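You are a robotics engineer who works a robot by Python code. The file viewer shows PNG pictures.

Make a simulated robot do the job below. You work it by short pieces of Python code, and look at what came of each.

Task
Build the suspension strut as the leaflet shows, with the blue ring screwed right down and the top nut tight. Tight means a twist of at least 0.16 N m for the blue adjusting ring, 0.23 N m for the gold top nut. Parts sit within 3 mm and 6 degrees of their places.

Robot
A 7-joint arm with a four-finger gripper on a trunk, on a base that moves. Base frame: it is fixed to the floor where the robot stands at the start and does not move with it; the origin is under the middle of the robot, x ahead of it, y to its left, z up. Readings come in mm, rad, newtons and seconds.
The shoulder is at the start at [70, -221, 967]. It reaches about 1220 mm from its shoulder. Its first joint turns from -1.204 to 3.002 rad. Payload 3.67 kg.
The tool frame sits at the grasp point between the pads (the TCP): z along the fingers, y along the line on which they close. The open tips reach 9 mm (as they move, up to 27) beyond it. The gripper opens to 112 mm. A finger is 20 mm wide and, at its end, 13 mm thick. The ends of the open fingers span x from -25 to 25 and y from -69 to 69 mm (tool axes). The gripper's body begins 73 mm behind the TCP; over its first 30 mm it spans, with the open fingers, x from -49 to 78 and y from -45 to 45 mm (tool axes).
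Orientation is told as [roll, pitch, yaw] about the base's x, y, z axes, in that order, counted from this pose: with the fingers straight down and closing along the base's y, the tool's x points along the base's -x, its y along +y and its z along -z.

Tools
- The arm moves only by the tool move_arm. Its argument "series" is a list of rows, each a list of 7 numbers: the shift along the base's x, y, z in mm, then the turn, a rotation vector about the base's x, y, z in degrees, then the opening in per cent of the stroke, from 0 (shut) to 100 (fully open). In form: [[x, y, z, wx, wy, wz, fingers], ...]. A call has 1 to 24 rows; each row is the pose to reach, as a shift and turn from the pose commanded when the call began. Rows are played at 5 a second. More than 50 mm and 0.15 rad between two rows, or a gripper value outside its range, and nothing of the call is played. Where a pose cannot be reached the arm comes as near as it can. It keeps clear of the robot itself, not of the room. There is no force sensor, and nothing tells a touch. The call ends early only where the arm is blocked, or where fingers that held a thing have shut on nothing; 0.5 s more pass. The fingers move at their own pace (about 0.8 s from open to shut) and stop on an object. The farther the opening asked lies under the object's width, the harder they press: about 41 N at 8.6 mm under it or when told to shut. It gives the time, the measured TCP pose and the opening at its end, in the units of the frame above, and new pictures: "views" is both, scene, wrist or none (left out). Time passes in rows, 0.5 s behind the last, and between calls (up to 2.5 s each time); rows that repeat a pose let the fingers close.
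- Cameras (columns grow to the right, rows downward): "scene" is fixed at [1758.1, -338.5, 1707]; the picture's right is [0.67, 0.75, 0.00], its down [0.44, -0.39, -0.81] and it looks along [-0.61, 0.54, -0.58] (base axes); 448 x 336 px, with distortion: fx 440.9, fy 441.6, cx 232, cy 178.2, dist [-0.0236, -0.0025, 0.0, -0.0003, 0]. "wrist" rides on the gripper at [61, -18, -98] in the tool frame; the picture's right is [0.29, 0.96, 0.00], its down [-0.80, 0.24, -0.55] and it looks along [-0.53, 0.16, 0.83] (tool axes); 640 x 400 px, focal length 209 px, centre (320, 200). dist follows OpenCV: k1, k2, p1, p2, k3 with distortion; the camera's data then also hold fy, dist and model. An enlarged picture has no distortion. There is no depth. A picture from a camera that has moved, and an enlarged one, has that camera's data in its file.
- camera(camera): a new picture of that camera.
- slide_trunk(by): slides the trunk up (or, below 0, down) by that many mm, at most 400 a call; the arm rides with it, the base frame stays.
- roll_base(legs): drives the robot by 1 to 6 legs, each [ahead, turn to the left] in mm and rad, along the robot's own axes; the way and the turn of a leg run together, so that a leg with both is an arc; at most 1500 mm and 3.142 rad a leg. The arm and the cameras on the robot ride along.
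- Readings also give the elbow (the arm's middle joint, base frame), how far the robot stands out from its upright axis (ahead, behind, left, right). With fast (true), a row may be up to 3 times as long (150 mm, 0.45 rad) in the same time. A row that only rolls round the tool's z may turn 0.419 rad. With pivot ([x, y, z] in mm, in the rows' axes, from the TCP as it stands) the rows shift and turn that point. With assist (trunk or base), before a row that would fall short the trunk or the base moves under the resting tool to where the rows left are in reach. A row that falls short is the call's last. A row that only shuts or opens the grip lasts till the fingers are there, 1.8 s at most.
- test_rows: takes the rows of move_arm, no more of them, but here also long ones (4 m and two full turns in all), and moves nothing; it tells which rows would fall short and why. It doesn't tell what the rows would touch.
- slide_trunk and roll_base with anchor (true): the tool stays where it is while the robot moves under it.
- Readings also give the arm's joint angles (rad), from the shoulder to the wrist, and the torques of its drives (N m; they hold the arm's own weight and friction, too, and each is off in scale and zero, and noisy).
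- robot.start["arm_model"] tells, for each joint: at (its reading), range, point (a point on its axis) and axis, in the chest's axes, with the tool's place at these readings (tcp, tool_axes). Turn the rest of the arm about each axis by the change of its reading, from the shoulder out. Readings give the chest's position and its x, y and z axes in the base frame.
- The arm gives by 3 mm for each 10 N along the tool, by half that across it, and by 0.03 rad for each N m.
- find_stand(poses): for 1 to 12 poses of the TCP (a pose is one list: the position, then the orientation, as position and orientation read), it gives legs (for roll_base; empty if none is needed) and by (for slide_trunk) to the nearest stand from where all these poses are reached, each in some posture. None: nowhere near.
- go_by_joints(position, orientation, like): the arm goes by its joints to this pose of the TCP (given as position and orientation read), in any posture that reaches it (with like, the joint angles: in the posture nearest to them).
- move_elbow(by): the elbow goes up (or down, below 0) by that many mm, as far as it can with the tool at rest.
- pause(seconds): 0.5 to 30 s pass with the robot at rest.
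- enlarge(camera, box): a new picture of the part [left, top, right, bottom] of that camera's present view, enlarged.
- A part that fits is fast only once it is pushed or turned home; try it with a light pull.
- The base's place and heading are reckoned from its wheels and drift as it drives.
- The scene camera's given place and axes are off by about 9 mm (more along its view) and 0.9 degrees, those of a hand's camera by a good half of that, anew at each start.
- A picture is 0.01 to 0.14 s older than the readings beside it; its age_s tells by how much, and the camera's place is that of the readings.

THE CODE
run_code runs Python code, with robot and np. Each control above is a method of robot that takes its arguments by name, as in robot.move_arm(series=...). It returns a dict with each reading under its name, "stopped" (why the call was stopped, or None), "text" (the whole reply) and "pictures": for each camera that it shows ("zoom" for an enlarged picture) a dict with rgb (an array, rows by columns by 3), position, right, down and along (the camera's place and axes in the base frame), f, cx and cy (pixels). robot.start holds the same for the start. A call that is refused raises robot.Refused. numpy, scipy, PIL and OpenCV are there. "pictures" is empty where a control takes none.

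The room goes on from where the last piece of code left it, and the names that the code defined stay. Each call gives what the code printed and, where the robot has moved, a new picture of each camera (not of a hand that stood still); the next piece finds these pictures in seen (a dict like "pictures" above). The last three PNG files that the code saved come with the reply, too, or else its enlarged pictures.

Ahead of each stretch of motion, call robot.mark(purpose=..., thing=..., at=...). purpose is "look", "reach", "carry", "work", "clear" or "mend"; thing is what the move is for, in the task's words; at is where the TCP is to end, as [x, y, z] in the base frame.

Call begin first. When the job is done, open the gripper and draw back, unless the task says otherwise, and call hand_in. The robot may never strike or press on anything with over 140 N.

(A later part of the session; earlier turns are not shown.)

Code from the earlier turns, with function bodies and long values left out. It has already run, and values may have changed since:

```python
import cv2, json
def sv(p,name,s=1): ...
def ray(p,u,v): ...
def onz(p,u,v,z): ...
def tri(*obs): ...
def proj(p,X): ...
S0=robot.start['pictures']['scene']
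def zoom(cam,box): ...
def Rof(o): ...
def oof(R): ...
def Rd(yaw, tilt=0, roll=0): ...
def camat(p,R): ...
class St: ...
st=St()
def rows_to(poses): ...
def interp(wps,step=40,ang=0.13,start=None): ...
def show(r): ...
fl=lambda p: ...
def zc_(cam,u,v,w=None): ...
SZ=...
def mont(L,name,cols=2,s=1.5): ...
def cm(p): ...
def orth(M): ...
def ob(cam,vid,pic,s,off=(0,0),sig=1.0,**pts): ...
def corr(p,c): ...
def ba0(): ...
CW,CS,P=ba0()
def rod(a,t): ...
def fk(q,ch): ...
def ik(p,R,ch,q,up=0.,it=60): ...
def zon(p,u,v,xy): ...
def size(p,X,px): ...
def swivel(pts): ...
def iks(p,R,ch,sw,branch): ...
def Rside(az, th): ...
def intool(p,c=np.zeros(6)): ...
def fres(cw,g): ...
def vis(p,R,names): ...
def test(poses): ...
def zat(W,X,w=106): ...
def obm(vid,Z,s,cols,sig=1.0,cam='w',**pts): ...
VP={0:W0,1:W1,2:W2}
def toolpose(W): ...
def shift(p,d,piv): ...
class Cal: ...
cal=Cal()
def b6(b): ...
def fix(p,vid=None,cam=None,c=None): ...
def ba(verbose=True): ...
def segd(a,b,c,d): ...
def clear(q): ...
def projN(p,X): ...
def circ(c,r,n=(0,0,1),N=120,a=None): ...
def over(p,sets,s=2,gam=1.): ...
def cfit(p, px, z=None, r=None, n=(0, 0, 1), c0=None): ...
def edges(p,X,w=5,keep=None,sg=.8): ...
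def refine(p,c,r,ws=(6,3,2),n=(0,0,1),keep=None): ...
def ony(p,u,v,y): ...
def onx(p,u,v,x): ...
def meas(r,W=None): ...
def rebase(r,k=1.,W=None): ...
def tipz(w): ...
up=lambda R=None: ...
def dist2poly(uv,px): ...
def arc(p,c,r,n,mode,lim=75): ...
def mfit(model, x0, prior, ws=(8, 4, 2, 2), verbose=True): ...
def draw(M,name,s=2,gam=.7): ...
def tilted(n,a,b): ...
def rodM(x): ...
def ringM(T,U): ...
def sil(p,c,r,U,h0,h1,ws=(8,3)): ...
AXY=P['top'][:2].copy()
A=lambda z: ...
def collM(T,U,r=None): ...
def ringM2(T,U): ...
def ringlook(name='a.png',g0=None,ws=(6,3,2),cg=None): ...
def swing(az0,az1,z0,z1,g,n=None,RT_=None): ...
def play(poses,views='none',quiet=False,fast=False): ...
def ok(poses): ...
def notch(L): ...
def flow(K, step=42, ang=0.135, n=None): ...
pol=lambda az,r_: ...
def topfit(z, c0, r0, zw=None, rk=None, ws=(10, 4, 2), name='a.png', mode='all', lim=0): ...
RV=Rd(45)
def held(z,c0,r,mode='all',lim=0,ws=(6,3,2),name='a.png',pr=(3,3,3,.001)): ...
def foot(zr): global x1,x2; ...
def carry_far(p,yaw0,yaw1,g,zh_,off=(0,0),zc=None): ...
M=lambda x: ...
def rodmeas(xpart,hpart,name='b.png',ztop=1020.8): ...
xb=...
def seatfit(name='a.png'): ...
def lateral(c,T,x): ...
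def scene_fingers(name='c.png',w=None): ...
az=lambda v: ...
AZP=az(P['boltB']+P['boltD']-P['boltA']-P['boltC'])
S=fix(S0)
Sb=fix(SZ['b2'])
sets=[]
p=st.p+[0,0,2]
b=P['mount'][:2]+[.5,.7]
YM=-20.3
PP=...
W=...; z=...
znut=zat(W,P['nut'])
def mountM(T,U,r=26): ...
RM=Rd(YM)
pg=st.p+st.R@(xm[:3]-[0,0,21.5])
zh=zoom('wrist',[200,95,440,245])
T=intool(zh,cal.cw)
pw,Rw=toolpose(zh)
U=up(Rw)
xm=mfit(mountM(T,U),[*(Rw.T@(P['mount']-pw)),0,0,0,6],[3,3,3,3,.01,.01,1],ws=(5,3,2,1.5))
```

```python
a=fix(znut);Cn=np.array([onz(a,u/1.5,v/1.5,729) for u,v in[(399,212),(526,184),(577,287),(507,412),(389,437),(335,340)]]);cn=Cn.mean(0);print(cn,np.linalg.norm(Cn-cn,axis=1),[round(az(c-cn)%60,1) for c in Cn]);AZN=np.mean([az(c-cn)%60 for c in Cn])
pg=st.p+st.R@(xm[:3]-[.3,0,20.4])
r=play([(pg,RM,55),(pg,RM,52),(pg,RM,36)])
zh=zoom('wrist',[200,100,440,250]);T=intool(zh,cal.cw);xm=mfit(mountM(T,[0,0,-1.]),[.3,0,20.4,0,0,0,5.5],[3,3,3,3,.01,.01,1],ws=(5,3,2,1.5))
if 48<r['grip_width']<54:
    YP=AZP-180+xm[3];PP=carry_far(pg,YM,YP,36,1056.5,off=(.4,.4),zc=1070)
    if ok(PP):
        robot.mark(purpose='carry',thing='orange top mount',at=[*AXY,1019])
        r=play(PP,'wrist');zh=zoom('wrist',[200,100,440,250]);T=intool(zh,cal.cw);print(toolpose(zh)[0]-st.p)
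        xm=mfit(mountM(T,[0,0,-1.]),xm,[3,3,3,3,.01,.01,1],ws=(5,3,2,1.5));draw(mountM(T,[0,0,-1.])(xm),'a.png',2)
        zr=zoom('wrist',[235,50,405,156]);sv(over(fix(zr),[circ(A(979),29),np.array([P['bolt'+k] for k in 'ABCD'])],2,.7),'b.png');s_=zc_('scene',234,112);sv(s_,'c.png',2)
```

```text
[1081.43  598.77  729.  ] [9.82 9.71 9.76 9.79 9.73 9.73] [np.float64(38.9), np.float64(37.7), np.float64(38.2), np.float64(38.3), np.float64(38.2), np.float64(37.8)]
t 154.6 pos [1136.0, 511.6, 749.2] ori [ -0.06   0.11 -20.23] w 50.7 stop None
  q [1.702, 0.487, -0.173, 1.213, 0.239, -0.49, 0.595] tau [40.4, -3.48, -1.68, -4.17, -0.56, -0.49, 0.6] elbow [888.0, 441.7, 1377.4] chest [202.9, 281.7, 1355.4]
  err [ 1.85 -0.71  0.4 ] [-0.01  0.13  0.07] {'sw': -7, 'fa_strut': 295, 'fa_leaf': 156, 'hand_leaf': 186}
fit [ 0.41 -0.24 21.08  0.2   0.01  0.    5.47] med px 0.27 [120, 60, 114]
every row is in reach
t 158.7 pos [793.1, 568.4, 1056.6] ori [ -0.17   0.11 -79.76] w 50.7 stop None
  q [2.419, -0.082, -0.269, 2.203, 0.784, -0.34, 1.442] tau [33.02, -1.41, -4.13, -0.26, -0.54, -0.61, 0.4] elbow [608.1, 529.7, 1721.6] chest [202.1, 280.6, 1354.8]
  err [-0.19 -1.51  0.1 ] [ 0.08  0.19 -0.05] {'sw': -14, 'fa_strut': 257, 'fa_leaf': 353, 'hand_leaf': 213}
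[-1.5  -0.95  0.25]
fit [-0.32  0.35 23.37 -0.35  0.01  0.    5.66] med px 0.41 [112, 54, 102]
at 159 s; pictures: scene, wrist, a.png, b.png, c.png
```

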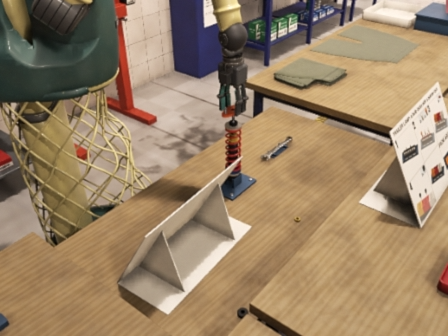

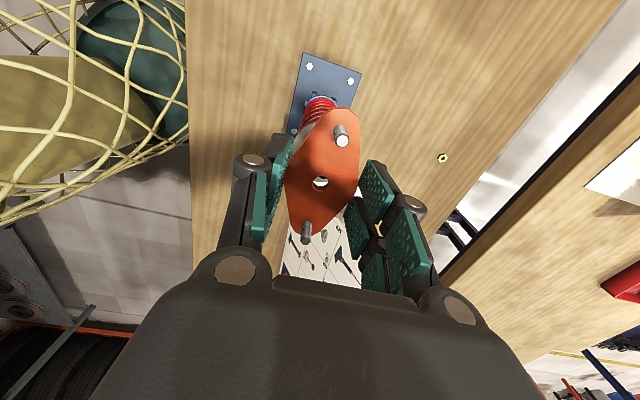

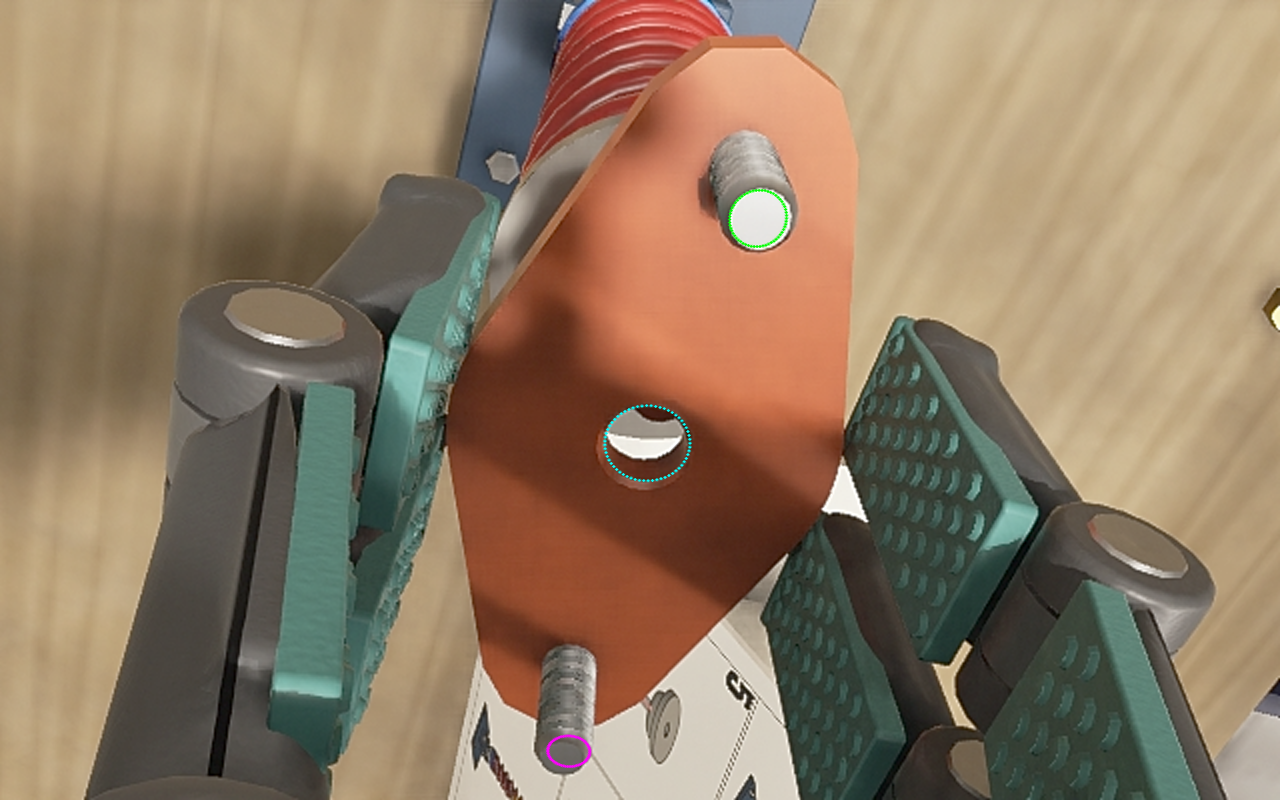

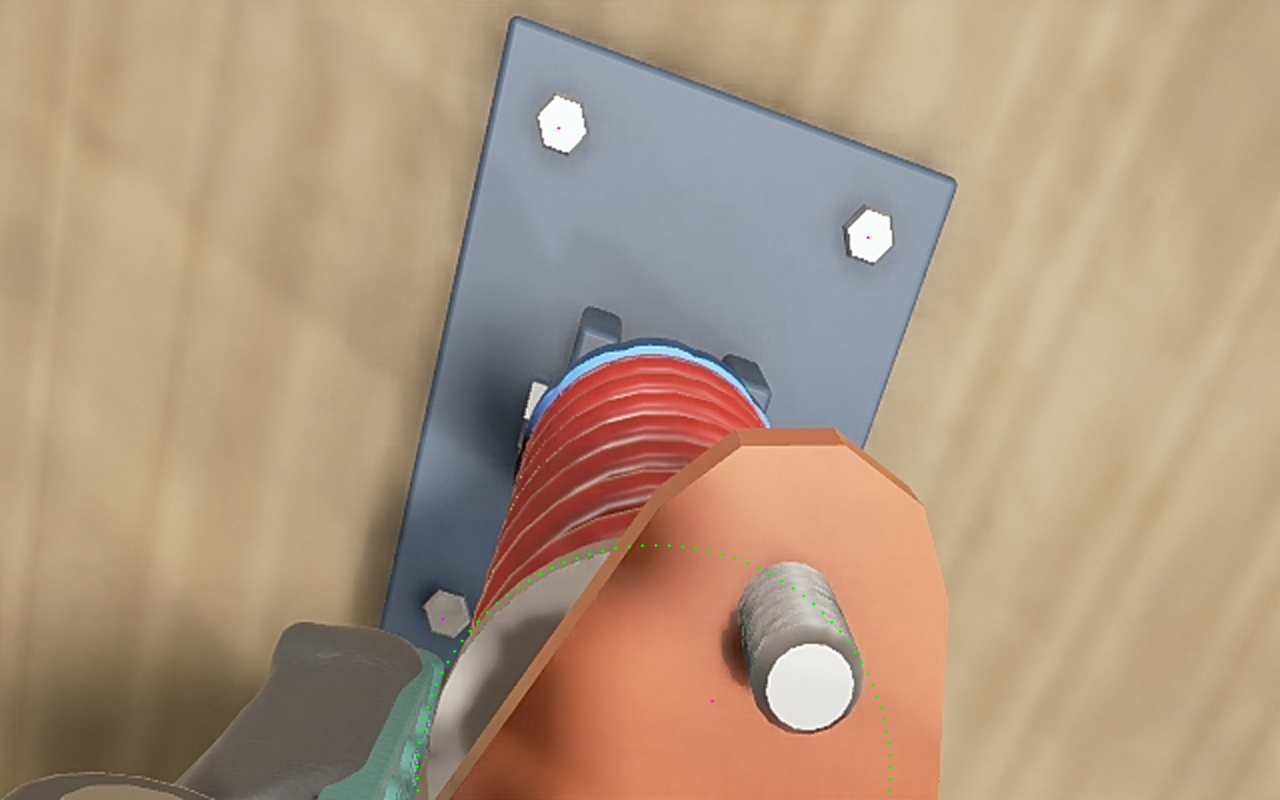

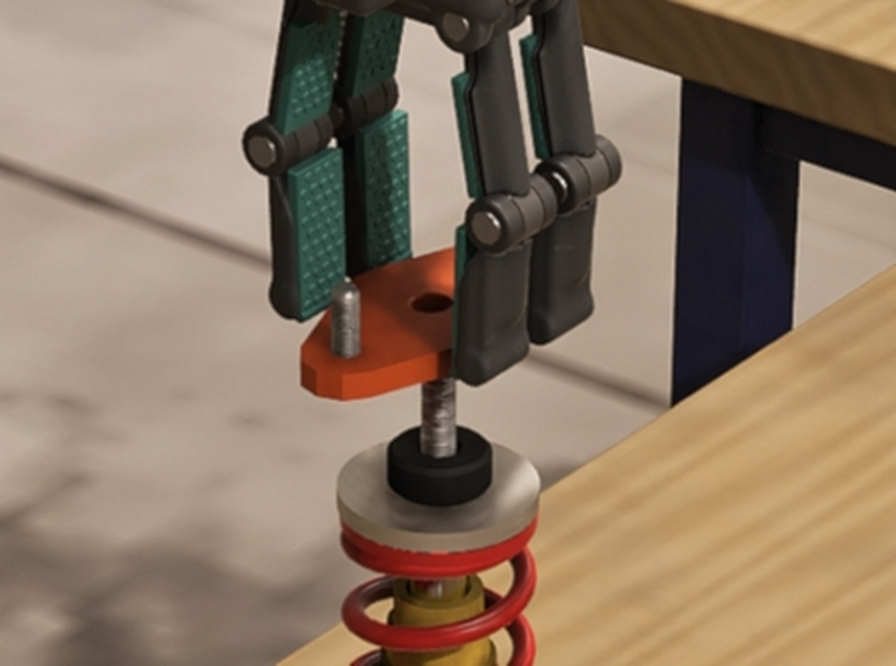

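```python
RP=st.R.copy();p=st.p+[1.45,1.4,0]
r=play(interp([(p+[0,0,-2.5],RP,None),(p+[0,0,-5],RP,None)]))
zh=zc_('wrist',321,180);T=intool(zh,cal.cw);pw,Rw=toolpose(zh);print(pw-st.p);zt=(pw[2]+r['position'][2]+st.p[2])/3-1020.8;print(zt)
sv(over(T,[circ([.4,-.24,21.1],5.9,N=40),circ([.4,-.24,29.1],5.4,N=40),circ([.4,-.24,zt],4,N=40)],2,.7),'a.png');s_=zc_('scene',234,112);sv(over(fix(s_),[circ(A(1020.8+zt-21.1),5.9,N=16)],2),'c.png')
```

```text
t 159.3 pos [794.9, 569.3, 1050.9] ori [ -0.17   0.11 -79.76] w 50.7 stop None
  q [2.409, -0.079, -0.267, 2.194, 0.785, -0.339, 1.442] tau [32.94, 0.12, -1.34, -1.13, -0.3, -0.48, 0.57] elbow [611.4, 536.9, 1718.8] chest [202.2, 281.2, 1355.7]
  err [ 0.16 -2.01 -0.6 ] [ 0.08  0.19 -0.05] {'sw': -14, 'fa_strut': 252, 'fa_leaf': 349, 'hand_leaf': 212}
[-1.84 -1.08 -1.96]
29.84583364311993
at 159 s; pictures: scene, wrist, a.png, c.png
```

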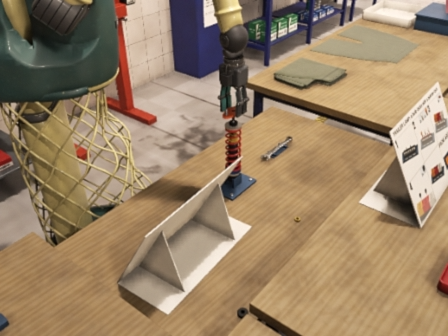

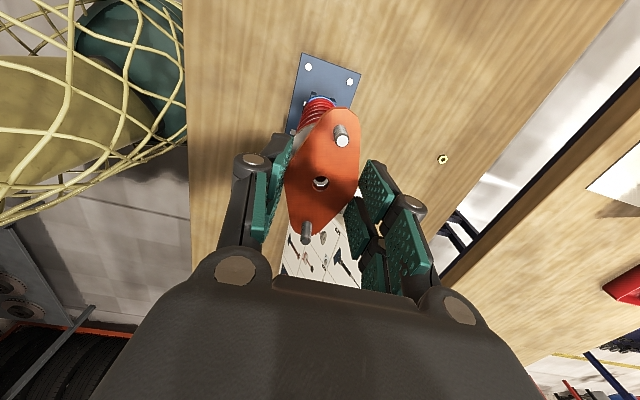

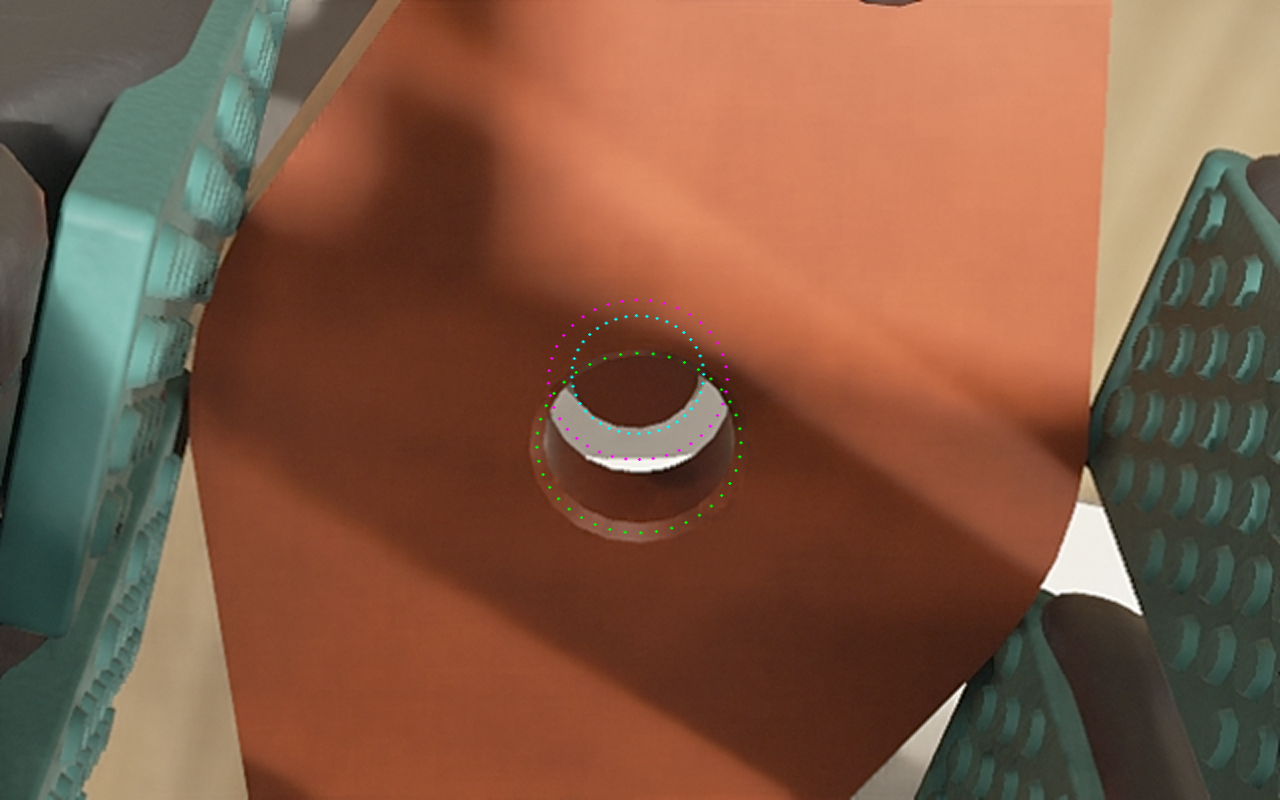

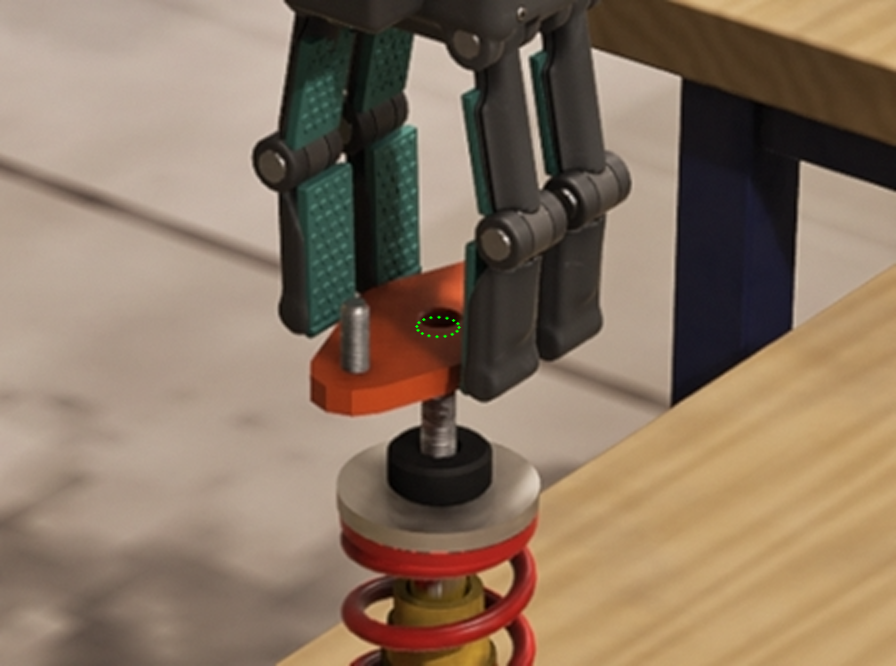

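```python
p=st.p+[-.3,-.2,0]
r=play(interp([(p+[0,0,-8],RP,None,2)]));zh=zc_('wrist',321,180);e=(toolpose(zh)[0][2]+r['position'][2])/2-st.p[2];print(e);sv(zh,'a.png')
if e<1.6:
    r=play(interp([((p[0],p[1],1024),RP,None,10),((p[0],p[1],1017.8),RP,None,3.2)]))
    zh=zoom('wrist',[200,100,440,250]);T=intool(zh,cal.cw);print(toolpose(zh)[0]-st.p);draw(mountM(T,[0,0,-1.])([.41,-.24,21.08,.2,0,0,5.9]),'b.png',1.5);sv(zc_('scene',234,112),'c.png',2)
```

```text
t 160.5 pos [795.1, 569.7, 1044.0] ori [ -0.17   0.11 -79.76] w 50.7 stop None
  q [2.395, -0.066, -0.262, 2.189, 0.789, -0.323, 1.435] tau [33.65, -1.32, -3.48, -1.37, -0.33, -0.39, 0.5] elbow [620.9, 530.9, 1712.8] chest [202.9, 281.7, 1355.7]
  err [ 0.66 -1.41  0.5 ] [ 0.08  0.19 -0.05] {'sw': -13, 'fa_strut': 245, 'fa_leaf': 342, 'hand_leaf': 208}
0.11018493049778044
t 161.7 pos [794.1, 570.7, 1018.8] ori [  0.     0.29 -79.76] w 50.7 stop None
  q [2.354, -0.028, -0.237, 2.18, 0.803, -0.267, 1.415] tau [32.25, -2.89, -2.99, 0.95, -0.61, -0.57, 0.72] elbow [644.6, 538.6, 1694.3] chest [202.8, 281.8, 1355.8]
  err [-0.34 -0.41  1.  ] [ 0.28  0.05 -0.05] {'sw': -11, 'fa_strut': 220, 'fa_leaf': 322, 'hand_leaf': 200}
[-0.9  -0.83  2.38]
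at 162 s; pictures: scene, wrist, a.png, b.png, c.png
```

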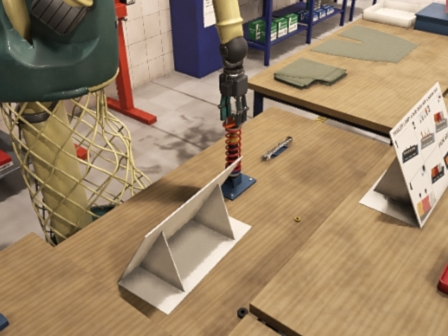

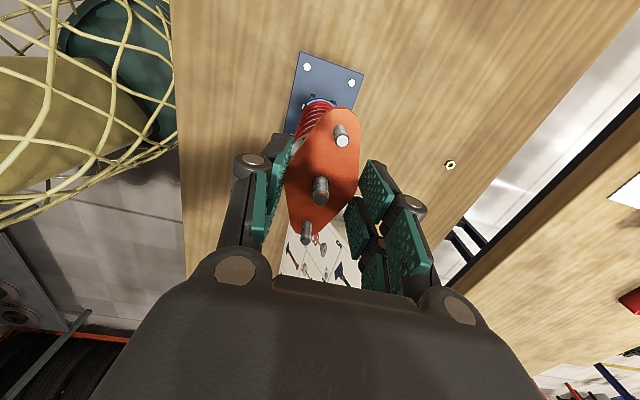

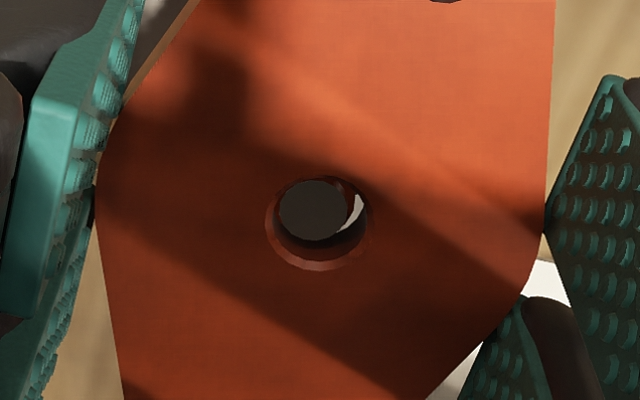

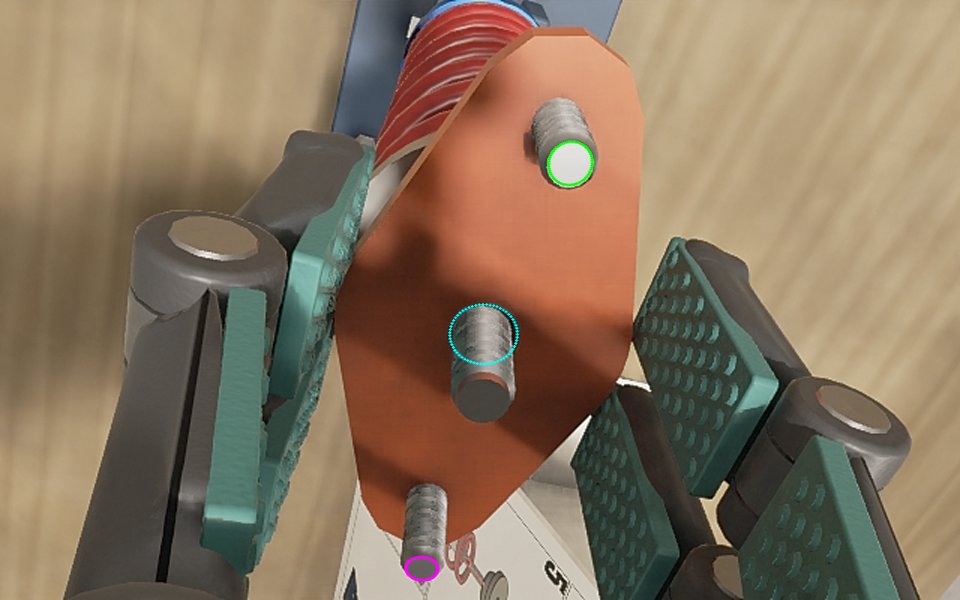

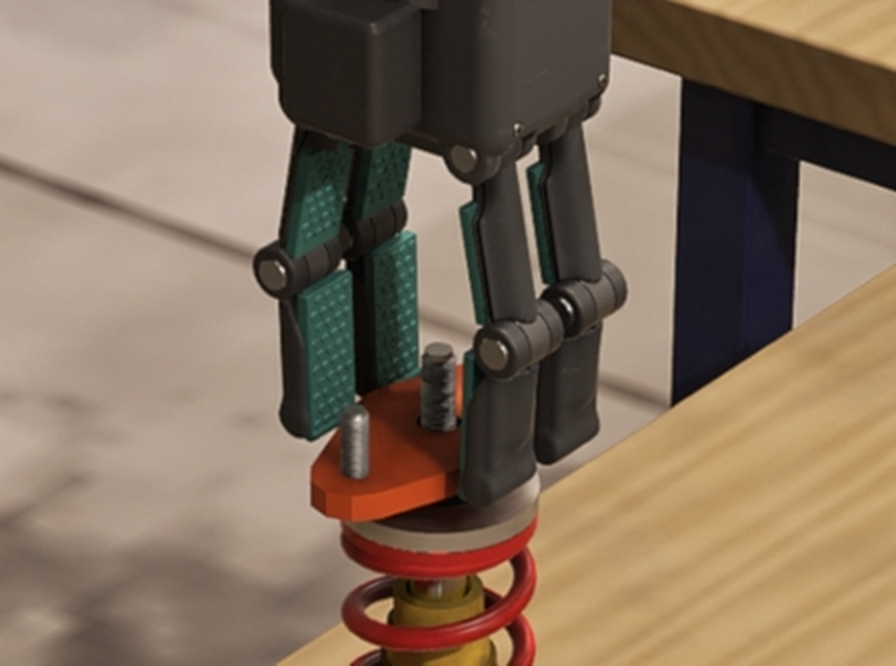

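```python
p=st.p+[0,0,1.5];RB=Rd(10);b=(P['b2']-RB@[-15,0,0])[:2]
PP=flow([(*p,YP,0,58),(p[0],p[1],1058,YP,0,58),(840,535,1078,YP+10,0,55),(1080,300,1068,-8,0,44),(*(b+[-22,12]),980,8,0,42),(*b,880,10,0,42),(*b,815,10,0,42,19)],step=46)
if ok(PP):
    robot.mark(purpose='clear',thing='orange top mount',at=list(PP[0][0]))
    r=play([(st.p,RP,58)]+PP[:1],quiet=True)
    robot.mark(purpose='reach',thing='upper rubber bush',at=[*b,751])
    r=play(PP[1:],'wrist');W=r['pictures']['wrist'];print(toolpose(W)[0]-st.p)
    z=zat(W,P['b2']-[0,0,5]);ct,x=topfit(z,P['b2'],15,zw=731.3,ws=(10,4,2))
    S=fix(S0);E=np.linspace(onz(Sb,396/1.5,208/1.5,848),onz(S,375,167,848),200)
    sv(zoom('scene',[175,215,325,327]),'b.png',2)
    s_=zc_('scene',234,122);u=np.array([np.cos(np.radians(AZP)),np.sin(np.radians(AZP)),0]);sv(over(fix(s_),[circ(A(1018.7)+38*u,3,N=12),circ(A(1018.7)-38*u,3,N=12)],2),'c.png')
```

```text
every row is in reach
t 168.5 pos [1218.5, 198.6, 815.0] ori [-0.17 -0.23  9.8 ] w 46.3 stop None
  q [2.042, 0.963, -0.3, 1.333, -0.225, -0.487, -0.007] tau [25.35, -23.42, 3.08, -3.44, -0.32, -0.41, 0.58] elbow [936.5, 183.6, 1453.8] chest [227.2, 264.7, 1357.0]
  err [-1.21 -2.37 -0.  ] [-0.13 -0.26 -0.2 ] {'sw': 6, 'fa_strut': 521, 'fa_leaf': 181, 'hand_leaf': 173}
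[-0.49 -1.27  0.65]
fit [1235.01  203.13  731.3    14.9 ] med px 0.21 [113]
 tool [-15.79   0.78  84.41] by cmd [1235.12  204.48  730.59]
at 169 s; pictures: scene, wrist, a.png, b.png, c.png
```

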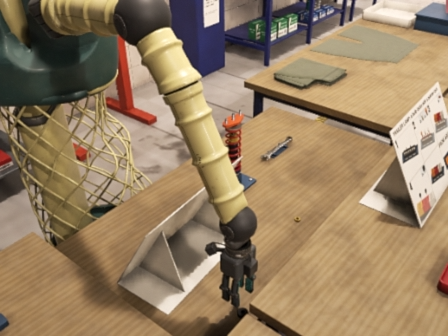

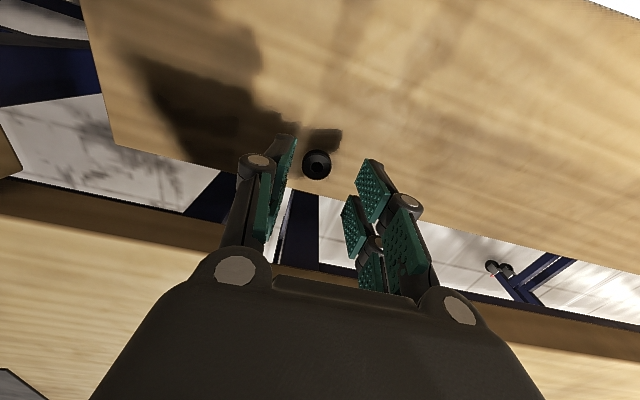

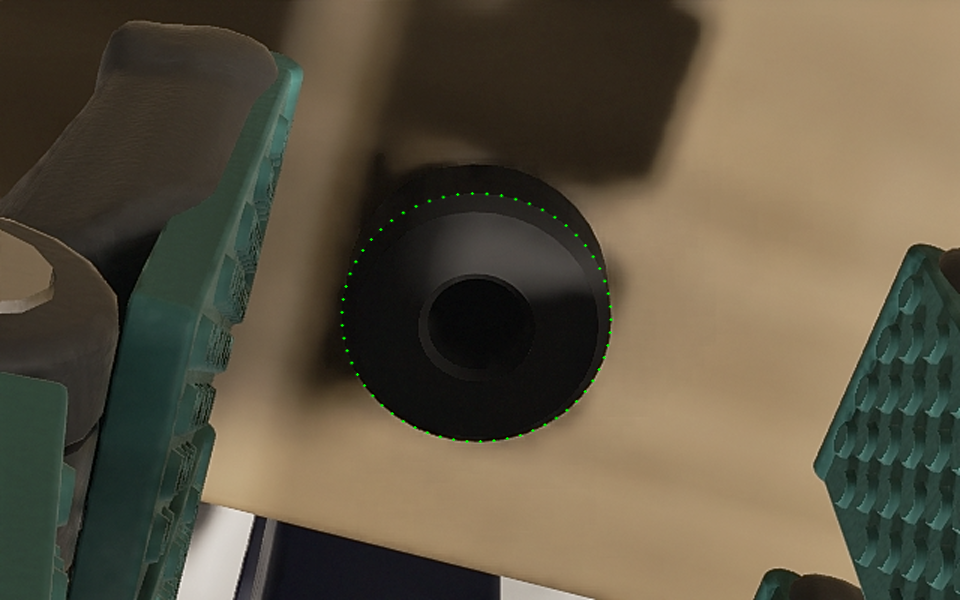

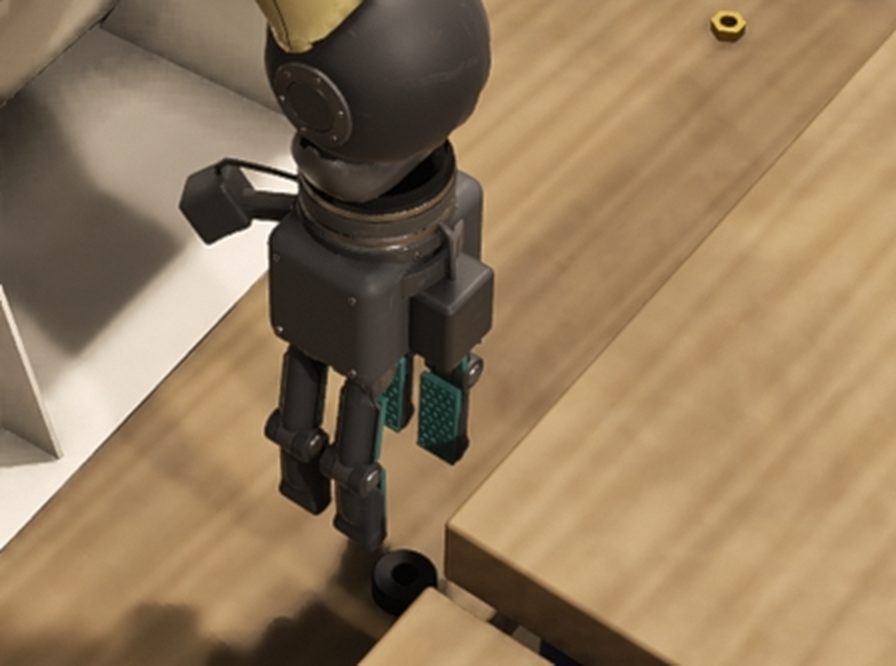

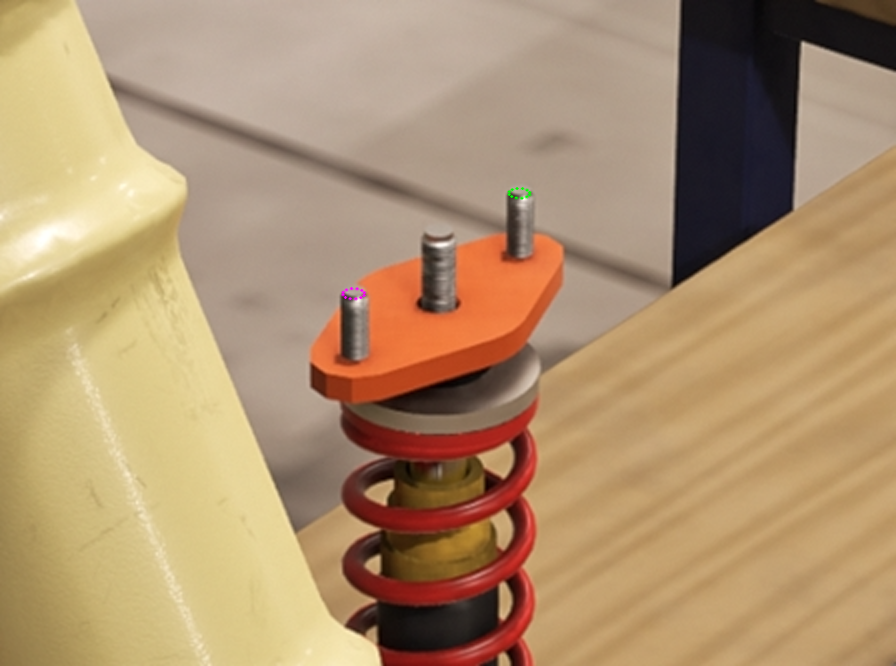

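```python
print(r['text'])
Wc=fix(W);sets=[]
for h in(838,843,848,853):
    E=np.linspace(onz(Sb,396/1.5,208/1.5,h),onz(S,375,167,h),200);sets.append(E);print(h,(E[5]-st.p)@RB)
sv(over(Wc,sets,2),'a.png')
for uv in[(0,222),(100,237),(200,252),(520,340),(640,362)]:print(uv,(onz(Wc,*uv,846)-st.p)@RB)
```

```text
t: 168.5
position: [1218.5, 198.6, 815.0]
orientation: [-0.003, -0.004, 0.171]
grip_width: 46.3
joint angles: [2.042, 0.963, -0.3, 1.333, -0.225, -0.487, -0.007]
joint torques: [25.35, -23.42, 3.08, -3.44, -0.32, -0.41, 0.58]
elbow: [936.5, 183.6, 1453.8]
joints allow a turn about the tool's z of: [3.84, -3.491]
trunk travel left (down, up): [-804.0, 36.0]
robot x, y, heading: [201.6, 283.6, 0.954]
stands out: [588.0, 280.0, 301.0, 948.0]
chest position: [227.2, 264.7, 1357.0]
chest axes: [[0.5755, 0.8178, -0.0005], [-0.8176, 0.5754, 0.0229], [0.019, -0.0128, 0.9997]]
838 [-60.96 -16.63 -23.  ]
843 [-63.19 -20.01 -28.  ]
848 [-65.41 -23.38 -33.  ]
853 [-67.63 -26.76 -38.  ]
(0, 222) [ -34.   -148.38  -31.  ]
(100, 237) [ -31.53 -106.11  -31.  ]
(200, 252) [-28.76 -58.93 -31.  ]
(520, 340) [-61.99 181.07 -31.  ]
(640, 362) [-66.22 319.72 -31.  ]
at 169 s; pictures: a.png
```

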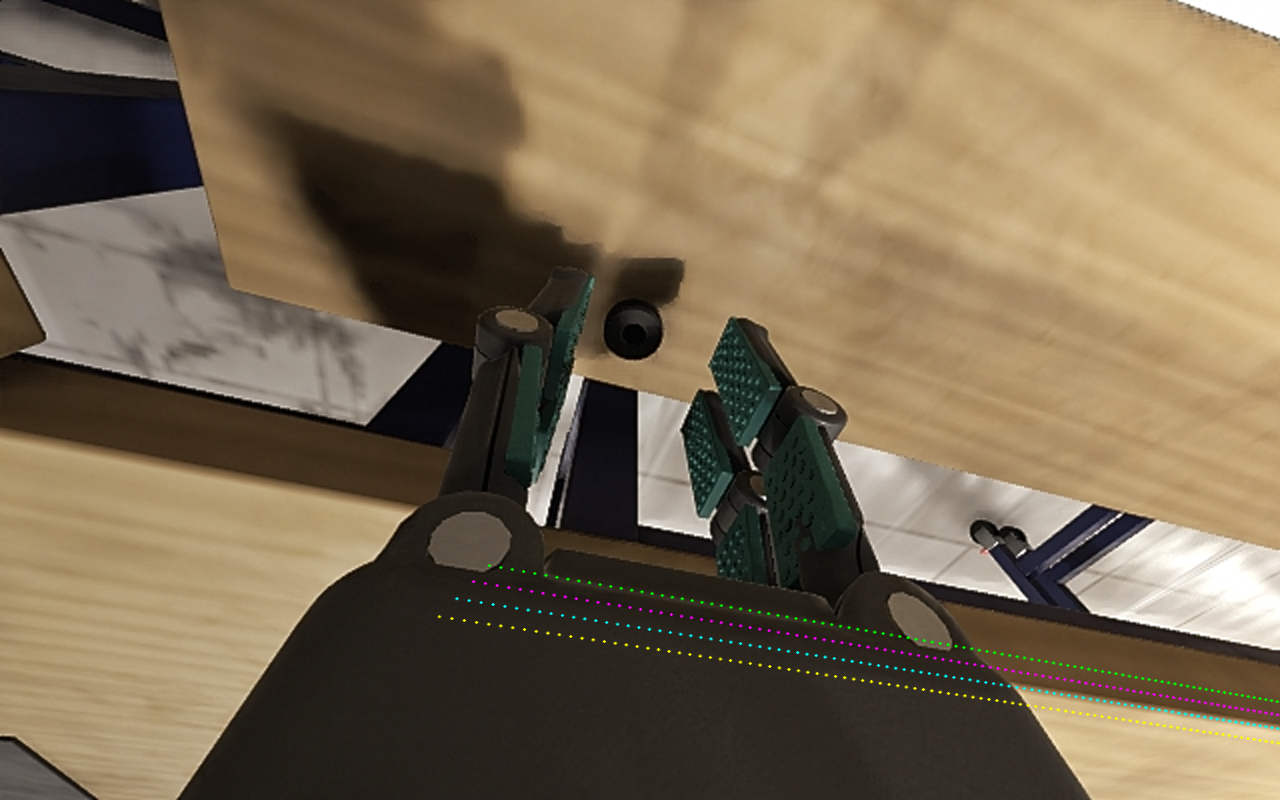

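```python
print(toolpose(seen['wrist'])[0]-st.p)
pg=st.p+st.R@(ct-[-15.5,0,22])
r=play(interp([(pg+[0,0,12],RB,40,13),(pg,RB,37,6)]));print(r['chest axes'])
zh=zc_('wrist',315,195);pw,Rw=toolpose(zh);print(pw-st.p);ct,x=topfit(zh,x[:3],14.9,zw=731.3,ws=(10,4,2));sv(zoom('scene',[175,215,325,327]),'b.png',2)
```

```text
[-0.49 -1.27  0.65]
t 170.2 pos [1218.6, 202.1, 749.3] ori [0.   0.11 9.68] w 41.0 stop None
  q [1.812, 0.993, -0.122, 1.204, -0.19, -0.492, -0.04] tau [25.05, -12.39, 2.38, -4.7, -0.5, -0.4, 0.44] elbow [943.3, 188.8, 1388.4] chest [220.1, 267.9, 1357.2]
  err [-1.25  0.31 -3.29] [-0.02  0.11 -0.32] {'sw': 5, 'fa_strut': 505, 'fa_leaf': 154, 'hand_leaf': 178}
[[0.5755, 0.8178, -0.0004], [-0.8177, 0.5754, 0.017], [0.0141, -0.0095, 0.9999]]
[-0.78 -0.19 -1.99]
fit [1235.08  202.39  731.3    14.89] med px 0.2 [102]
 tool [-15.94  -1.97  19.27] by cmd [1235.89  202.63  733.32]
at 170 s; pictures: scene, wrist, a.png, b.png
```

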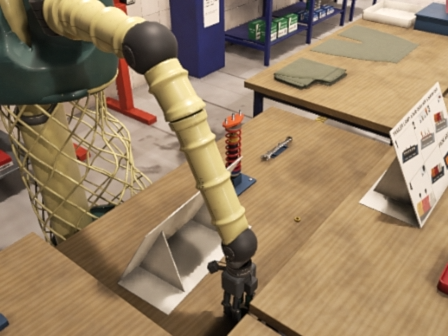

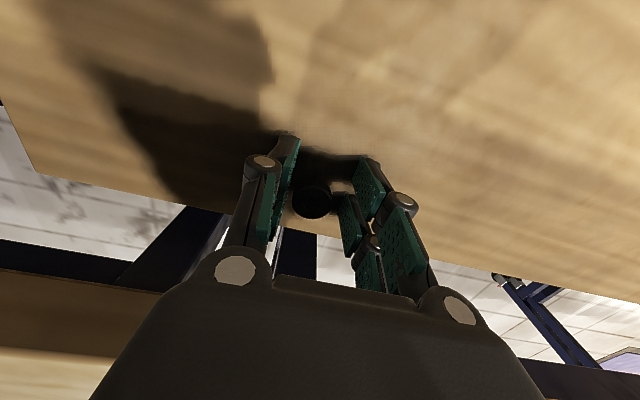

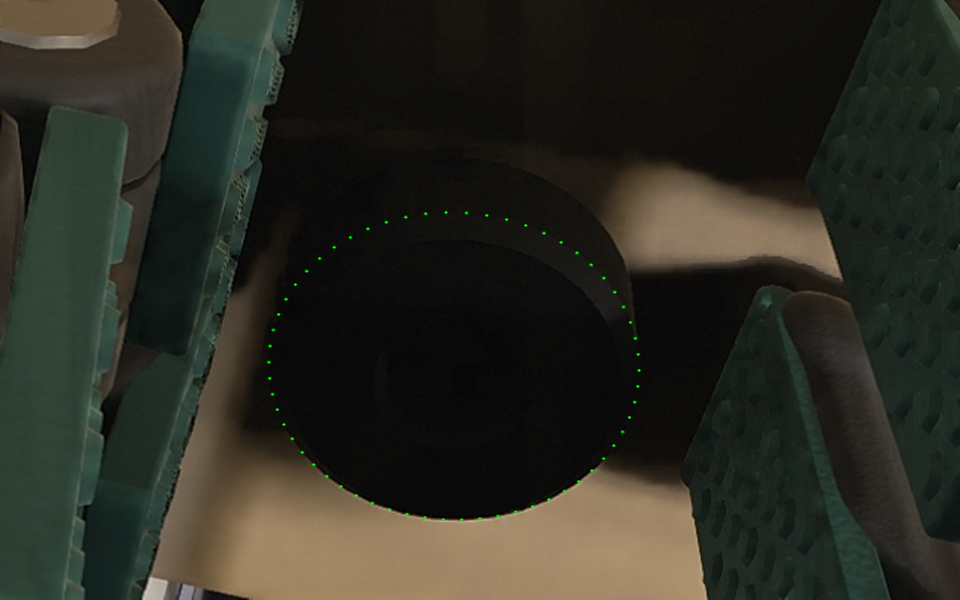

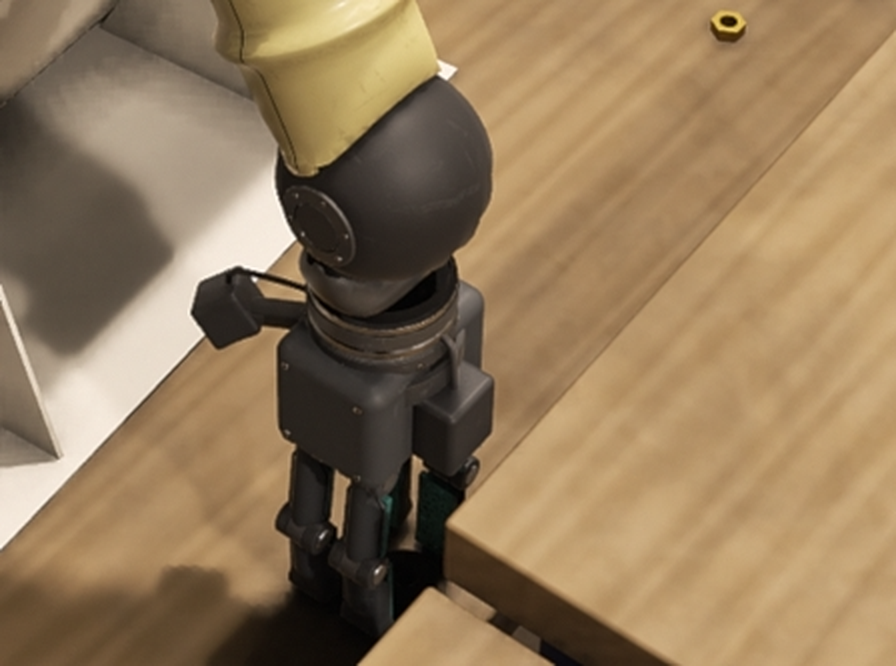

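```python
pg=st.p+st.R@[0,-1.4,0]
r=play([(pg,RB,35),(pg,RB,17)]);zh=zc_('wrist',315,195);xb=held(zh,[-16,0,19.5],14.9,ws=(10,4,2),name='a.png')
if 26<r['grip_width']<32 and xb[2]<23:
    robot.mark(purpose='carry',thing='upper rubber bush',at=[*(A(1029)-Rd(AZP)@[-16,0,0])])
    off=-(Rd(AZP)@[xb[0],0,0])[:2]+[.3,.6];e=AXY+off;d=(pg[:2]-e)/np.linalg.norm(pg[:2]-e)
    PP=flow([(*pg,10,0,17),(pg[0]-2,pg[1],pg[2]+25,10,0,17,20),(pg[0]-22,pg[1]+8,900,10,0,17),(*(pg[:2]-75*d),1045,20,0,17),(*(pg[:2]-170*d),1078,42,0,17),(*(e+25*d),1072,AZP-3,0,17),(*e,1059,AZP,0,17,10)],step=44)
    if ok(PP):
        r=play(PP,'wrist');print(r['chest axes']);zh=zc_('wrist',315,195);print(toolpose(zh)[0]-st.p);xb=held(zh,xb[:3],14.9,ws=(6,4,2),name='a.png')
        zr=zoom('wrist',[240,95,420,225]);sv(over(fix(zr),[circ(P['top'],4,N=30),circ(A(998.7),6.2,N=30),circ(A(1018.7)+38*u,3,N=12),circ(A(1018.7)-38*u,3,N=12)],2,.7),'b.png');s_=zc_('scene',234,112);sv(s_,'c.png',2)
```

```text
t 170.9 pos [1218.0, 201.5, 751.8] ori [ 0.06  0.23 10.08] w 30.0 stop None
  q [1.822, 0.993, -0.127, 1.211, -0.195, -0.49, -0.044] tau [26.66, -14.1, 2.04, -3.61, -0.58, -0.37, 0.53] elbow [943.4, 186.5, 1390.4] chest [222.1, 267.3, 1358.5]
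  err [-2.1   1.09 -0.79] [0.02 0.24 0.08] {'sw': 5, 'fa_strut': 505, 'fa_leaf': 155, 'hand_leaf': 178}
fit [-15.65  -0.24  19.98  14.9 ] med px 0.22 [93]
every row is in reach
t 176.5 pos [796.3, 554.5, 1059.1] ori [ 0.11  0.   99.92] w 30.0 stop None
  q [2.494, 0.295, -0.075, 2.217, -0.66, -0.305, -0.389] tau [29.76, -11.4, 3.57, -0.32, -0.46, -0.4, 0.68] elbow [740.9, 391.7, 1729.2] chest [202.4, 280.2, 1355.9]
  err [ 0.37 -0.2   0.1 ] [-0.02  0.11 -0.17] {'sw': 11, 'fa_strut': 260, 'fa_leaf': 349, 'hand_leaf': 205}
[[0.5755, 0.8178, 0.0001], [-0.8178, 0.5755, 0.0007], [0.0005, -0.0005, 1.0]]
[-0.67  0.64  0.01]
fit [-15.78  -0.17  20.19  14.9 ] med px 0.23 [95]
at 177 s; pictures: scene, wrist, a.png, b.png, c.png
```

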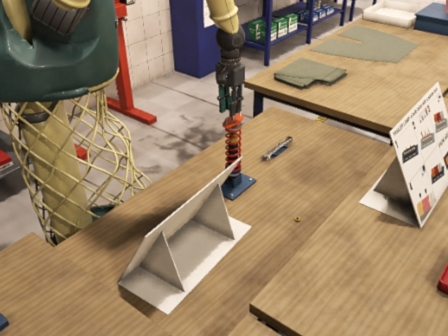

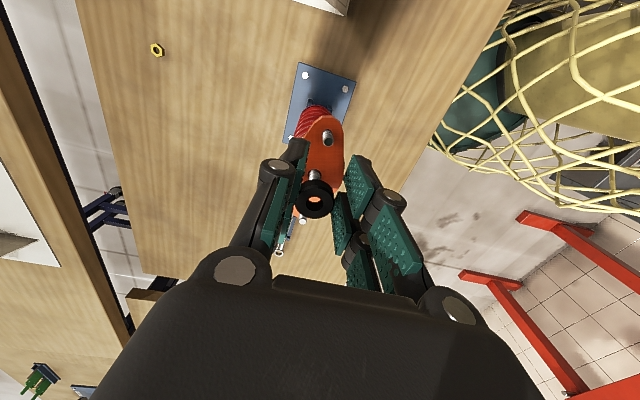

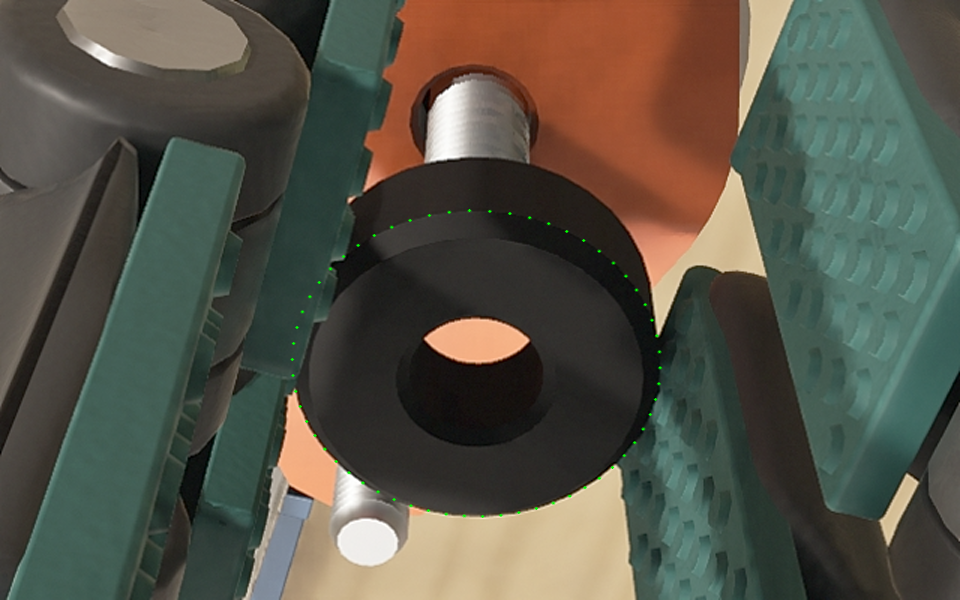

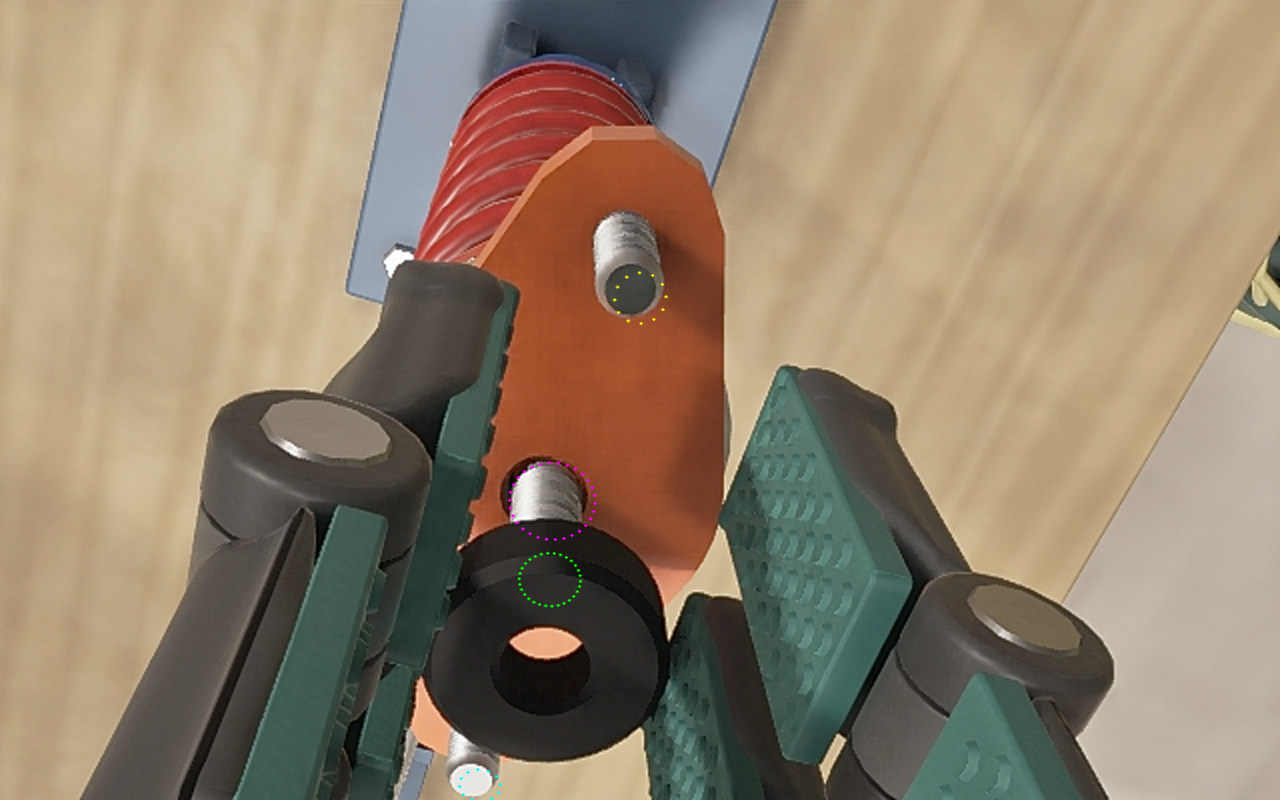

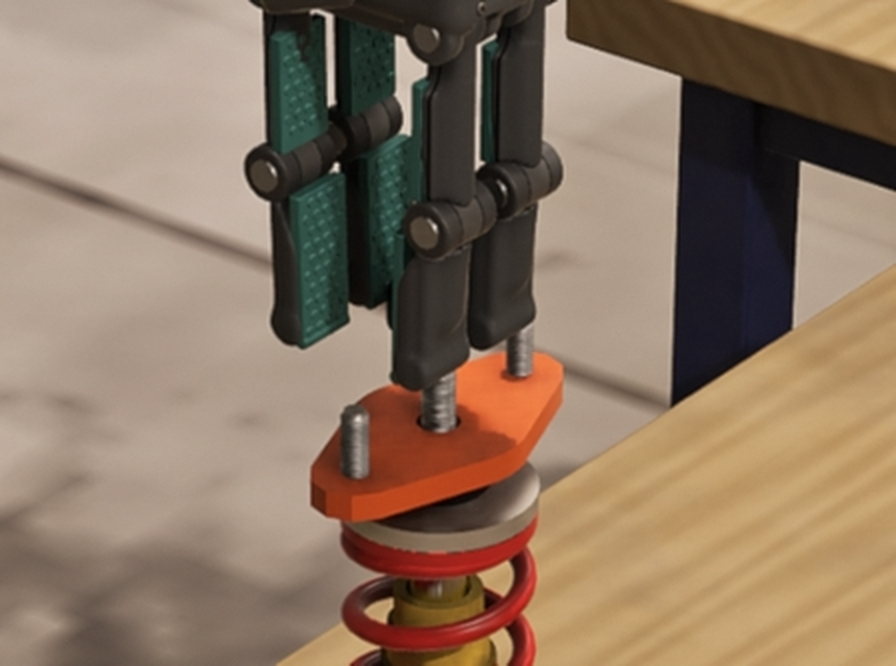

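```python
T=intool(zr,cal.cw);pw,Rw=toolpose(zr);U=up(orth(Rw+Rof(r['orientation'])))
s1=ray(T,629.5/2,289/2);s2=ray(T,471.5/2,780/2)
def studs(T,U,a,b):
    o,d1=ray(T,*a);_,d2=ray(T,*b);q1=d1/-(d1@U);q2=d2/-(d2@U);k=76/np.linalg.norm(q1-q2);return o+k*(q1+q2)/2,q1-q2
cs_,dv=studs(T,U,(629.5/2,289/2),(471.5/2,780/2));print('stud centre',cs_,az(Rw@dv),'pred',Rw.T@(A(1018.7)-pw))
Th=intool(zh,cal.cw);c,D,sd=sil(Th,cs_,5,U,-17,-11,(5,3));print(c,D,sd,lateral(c,Th,cs_[0]))
hh=held(zh,cs_-20*U,6.2,'near',100,(5,3,2),'a.png',(3,3,.001,.3))
```

```text
stud centre [-13.67  -1.67  40.26] -79.83030985856524 pred [-14.38  -0.16  40.3 ]
[-14.13  -1.11  40.26] 83.99960599955789 [0.04 0.  ] -1.2275505880953723
fit [-13.75  -1.66  60.26   6.32] med px 0.01 [66]
at 177 s; pictures: a.png
```

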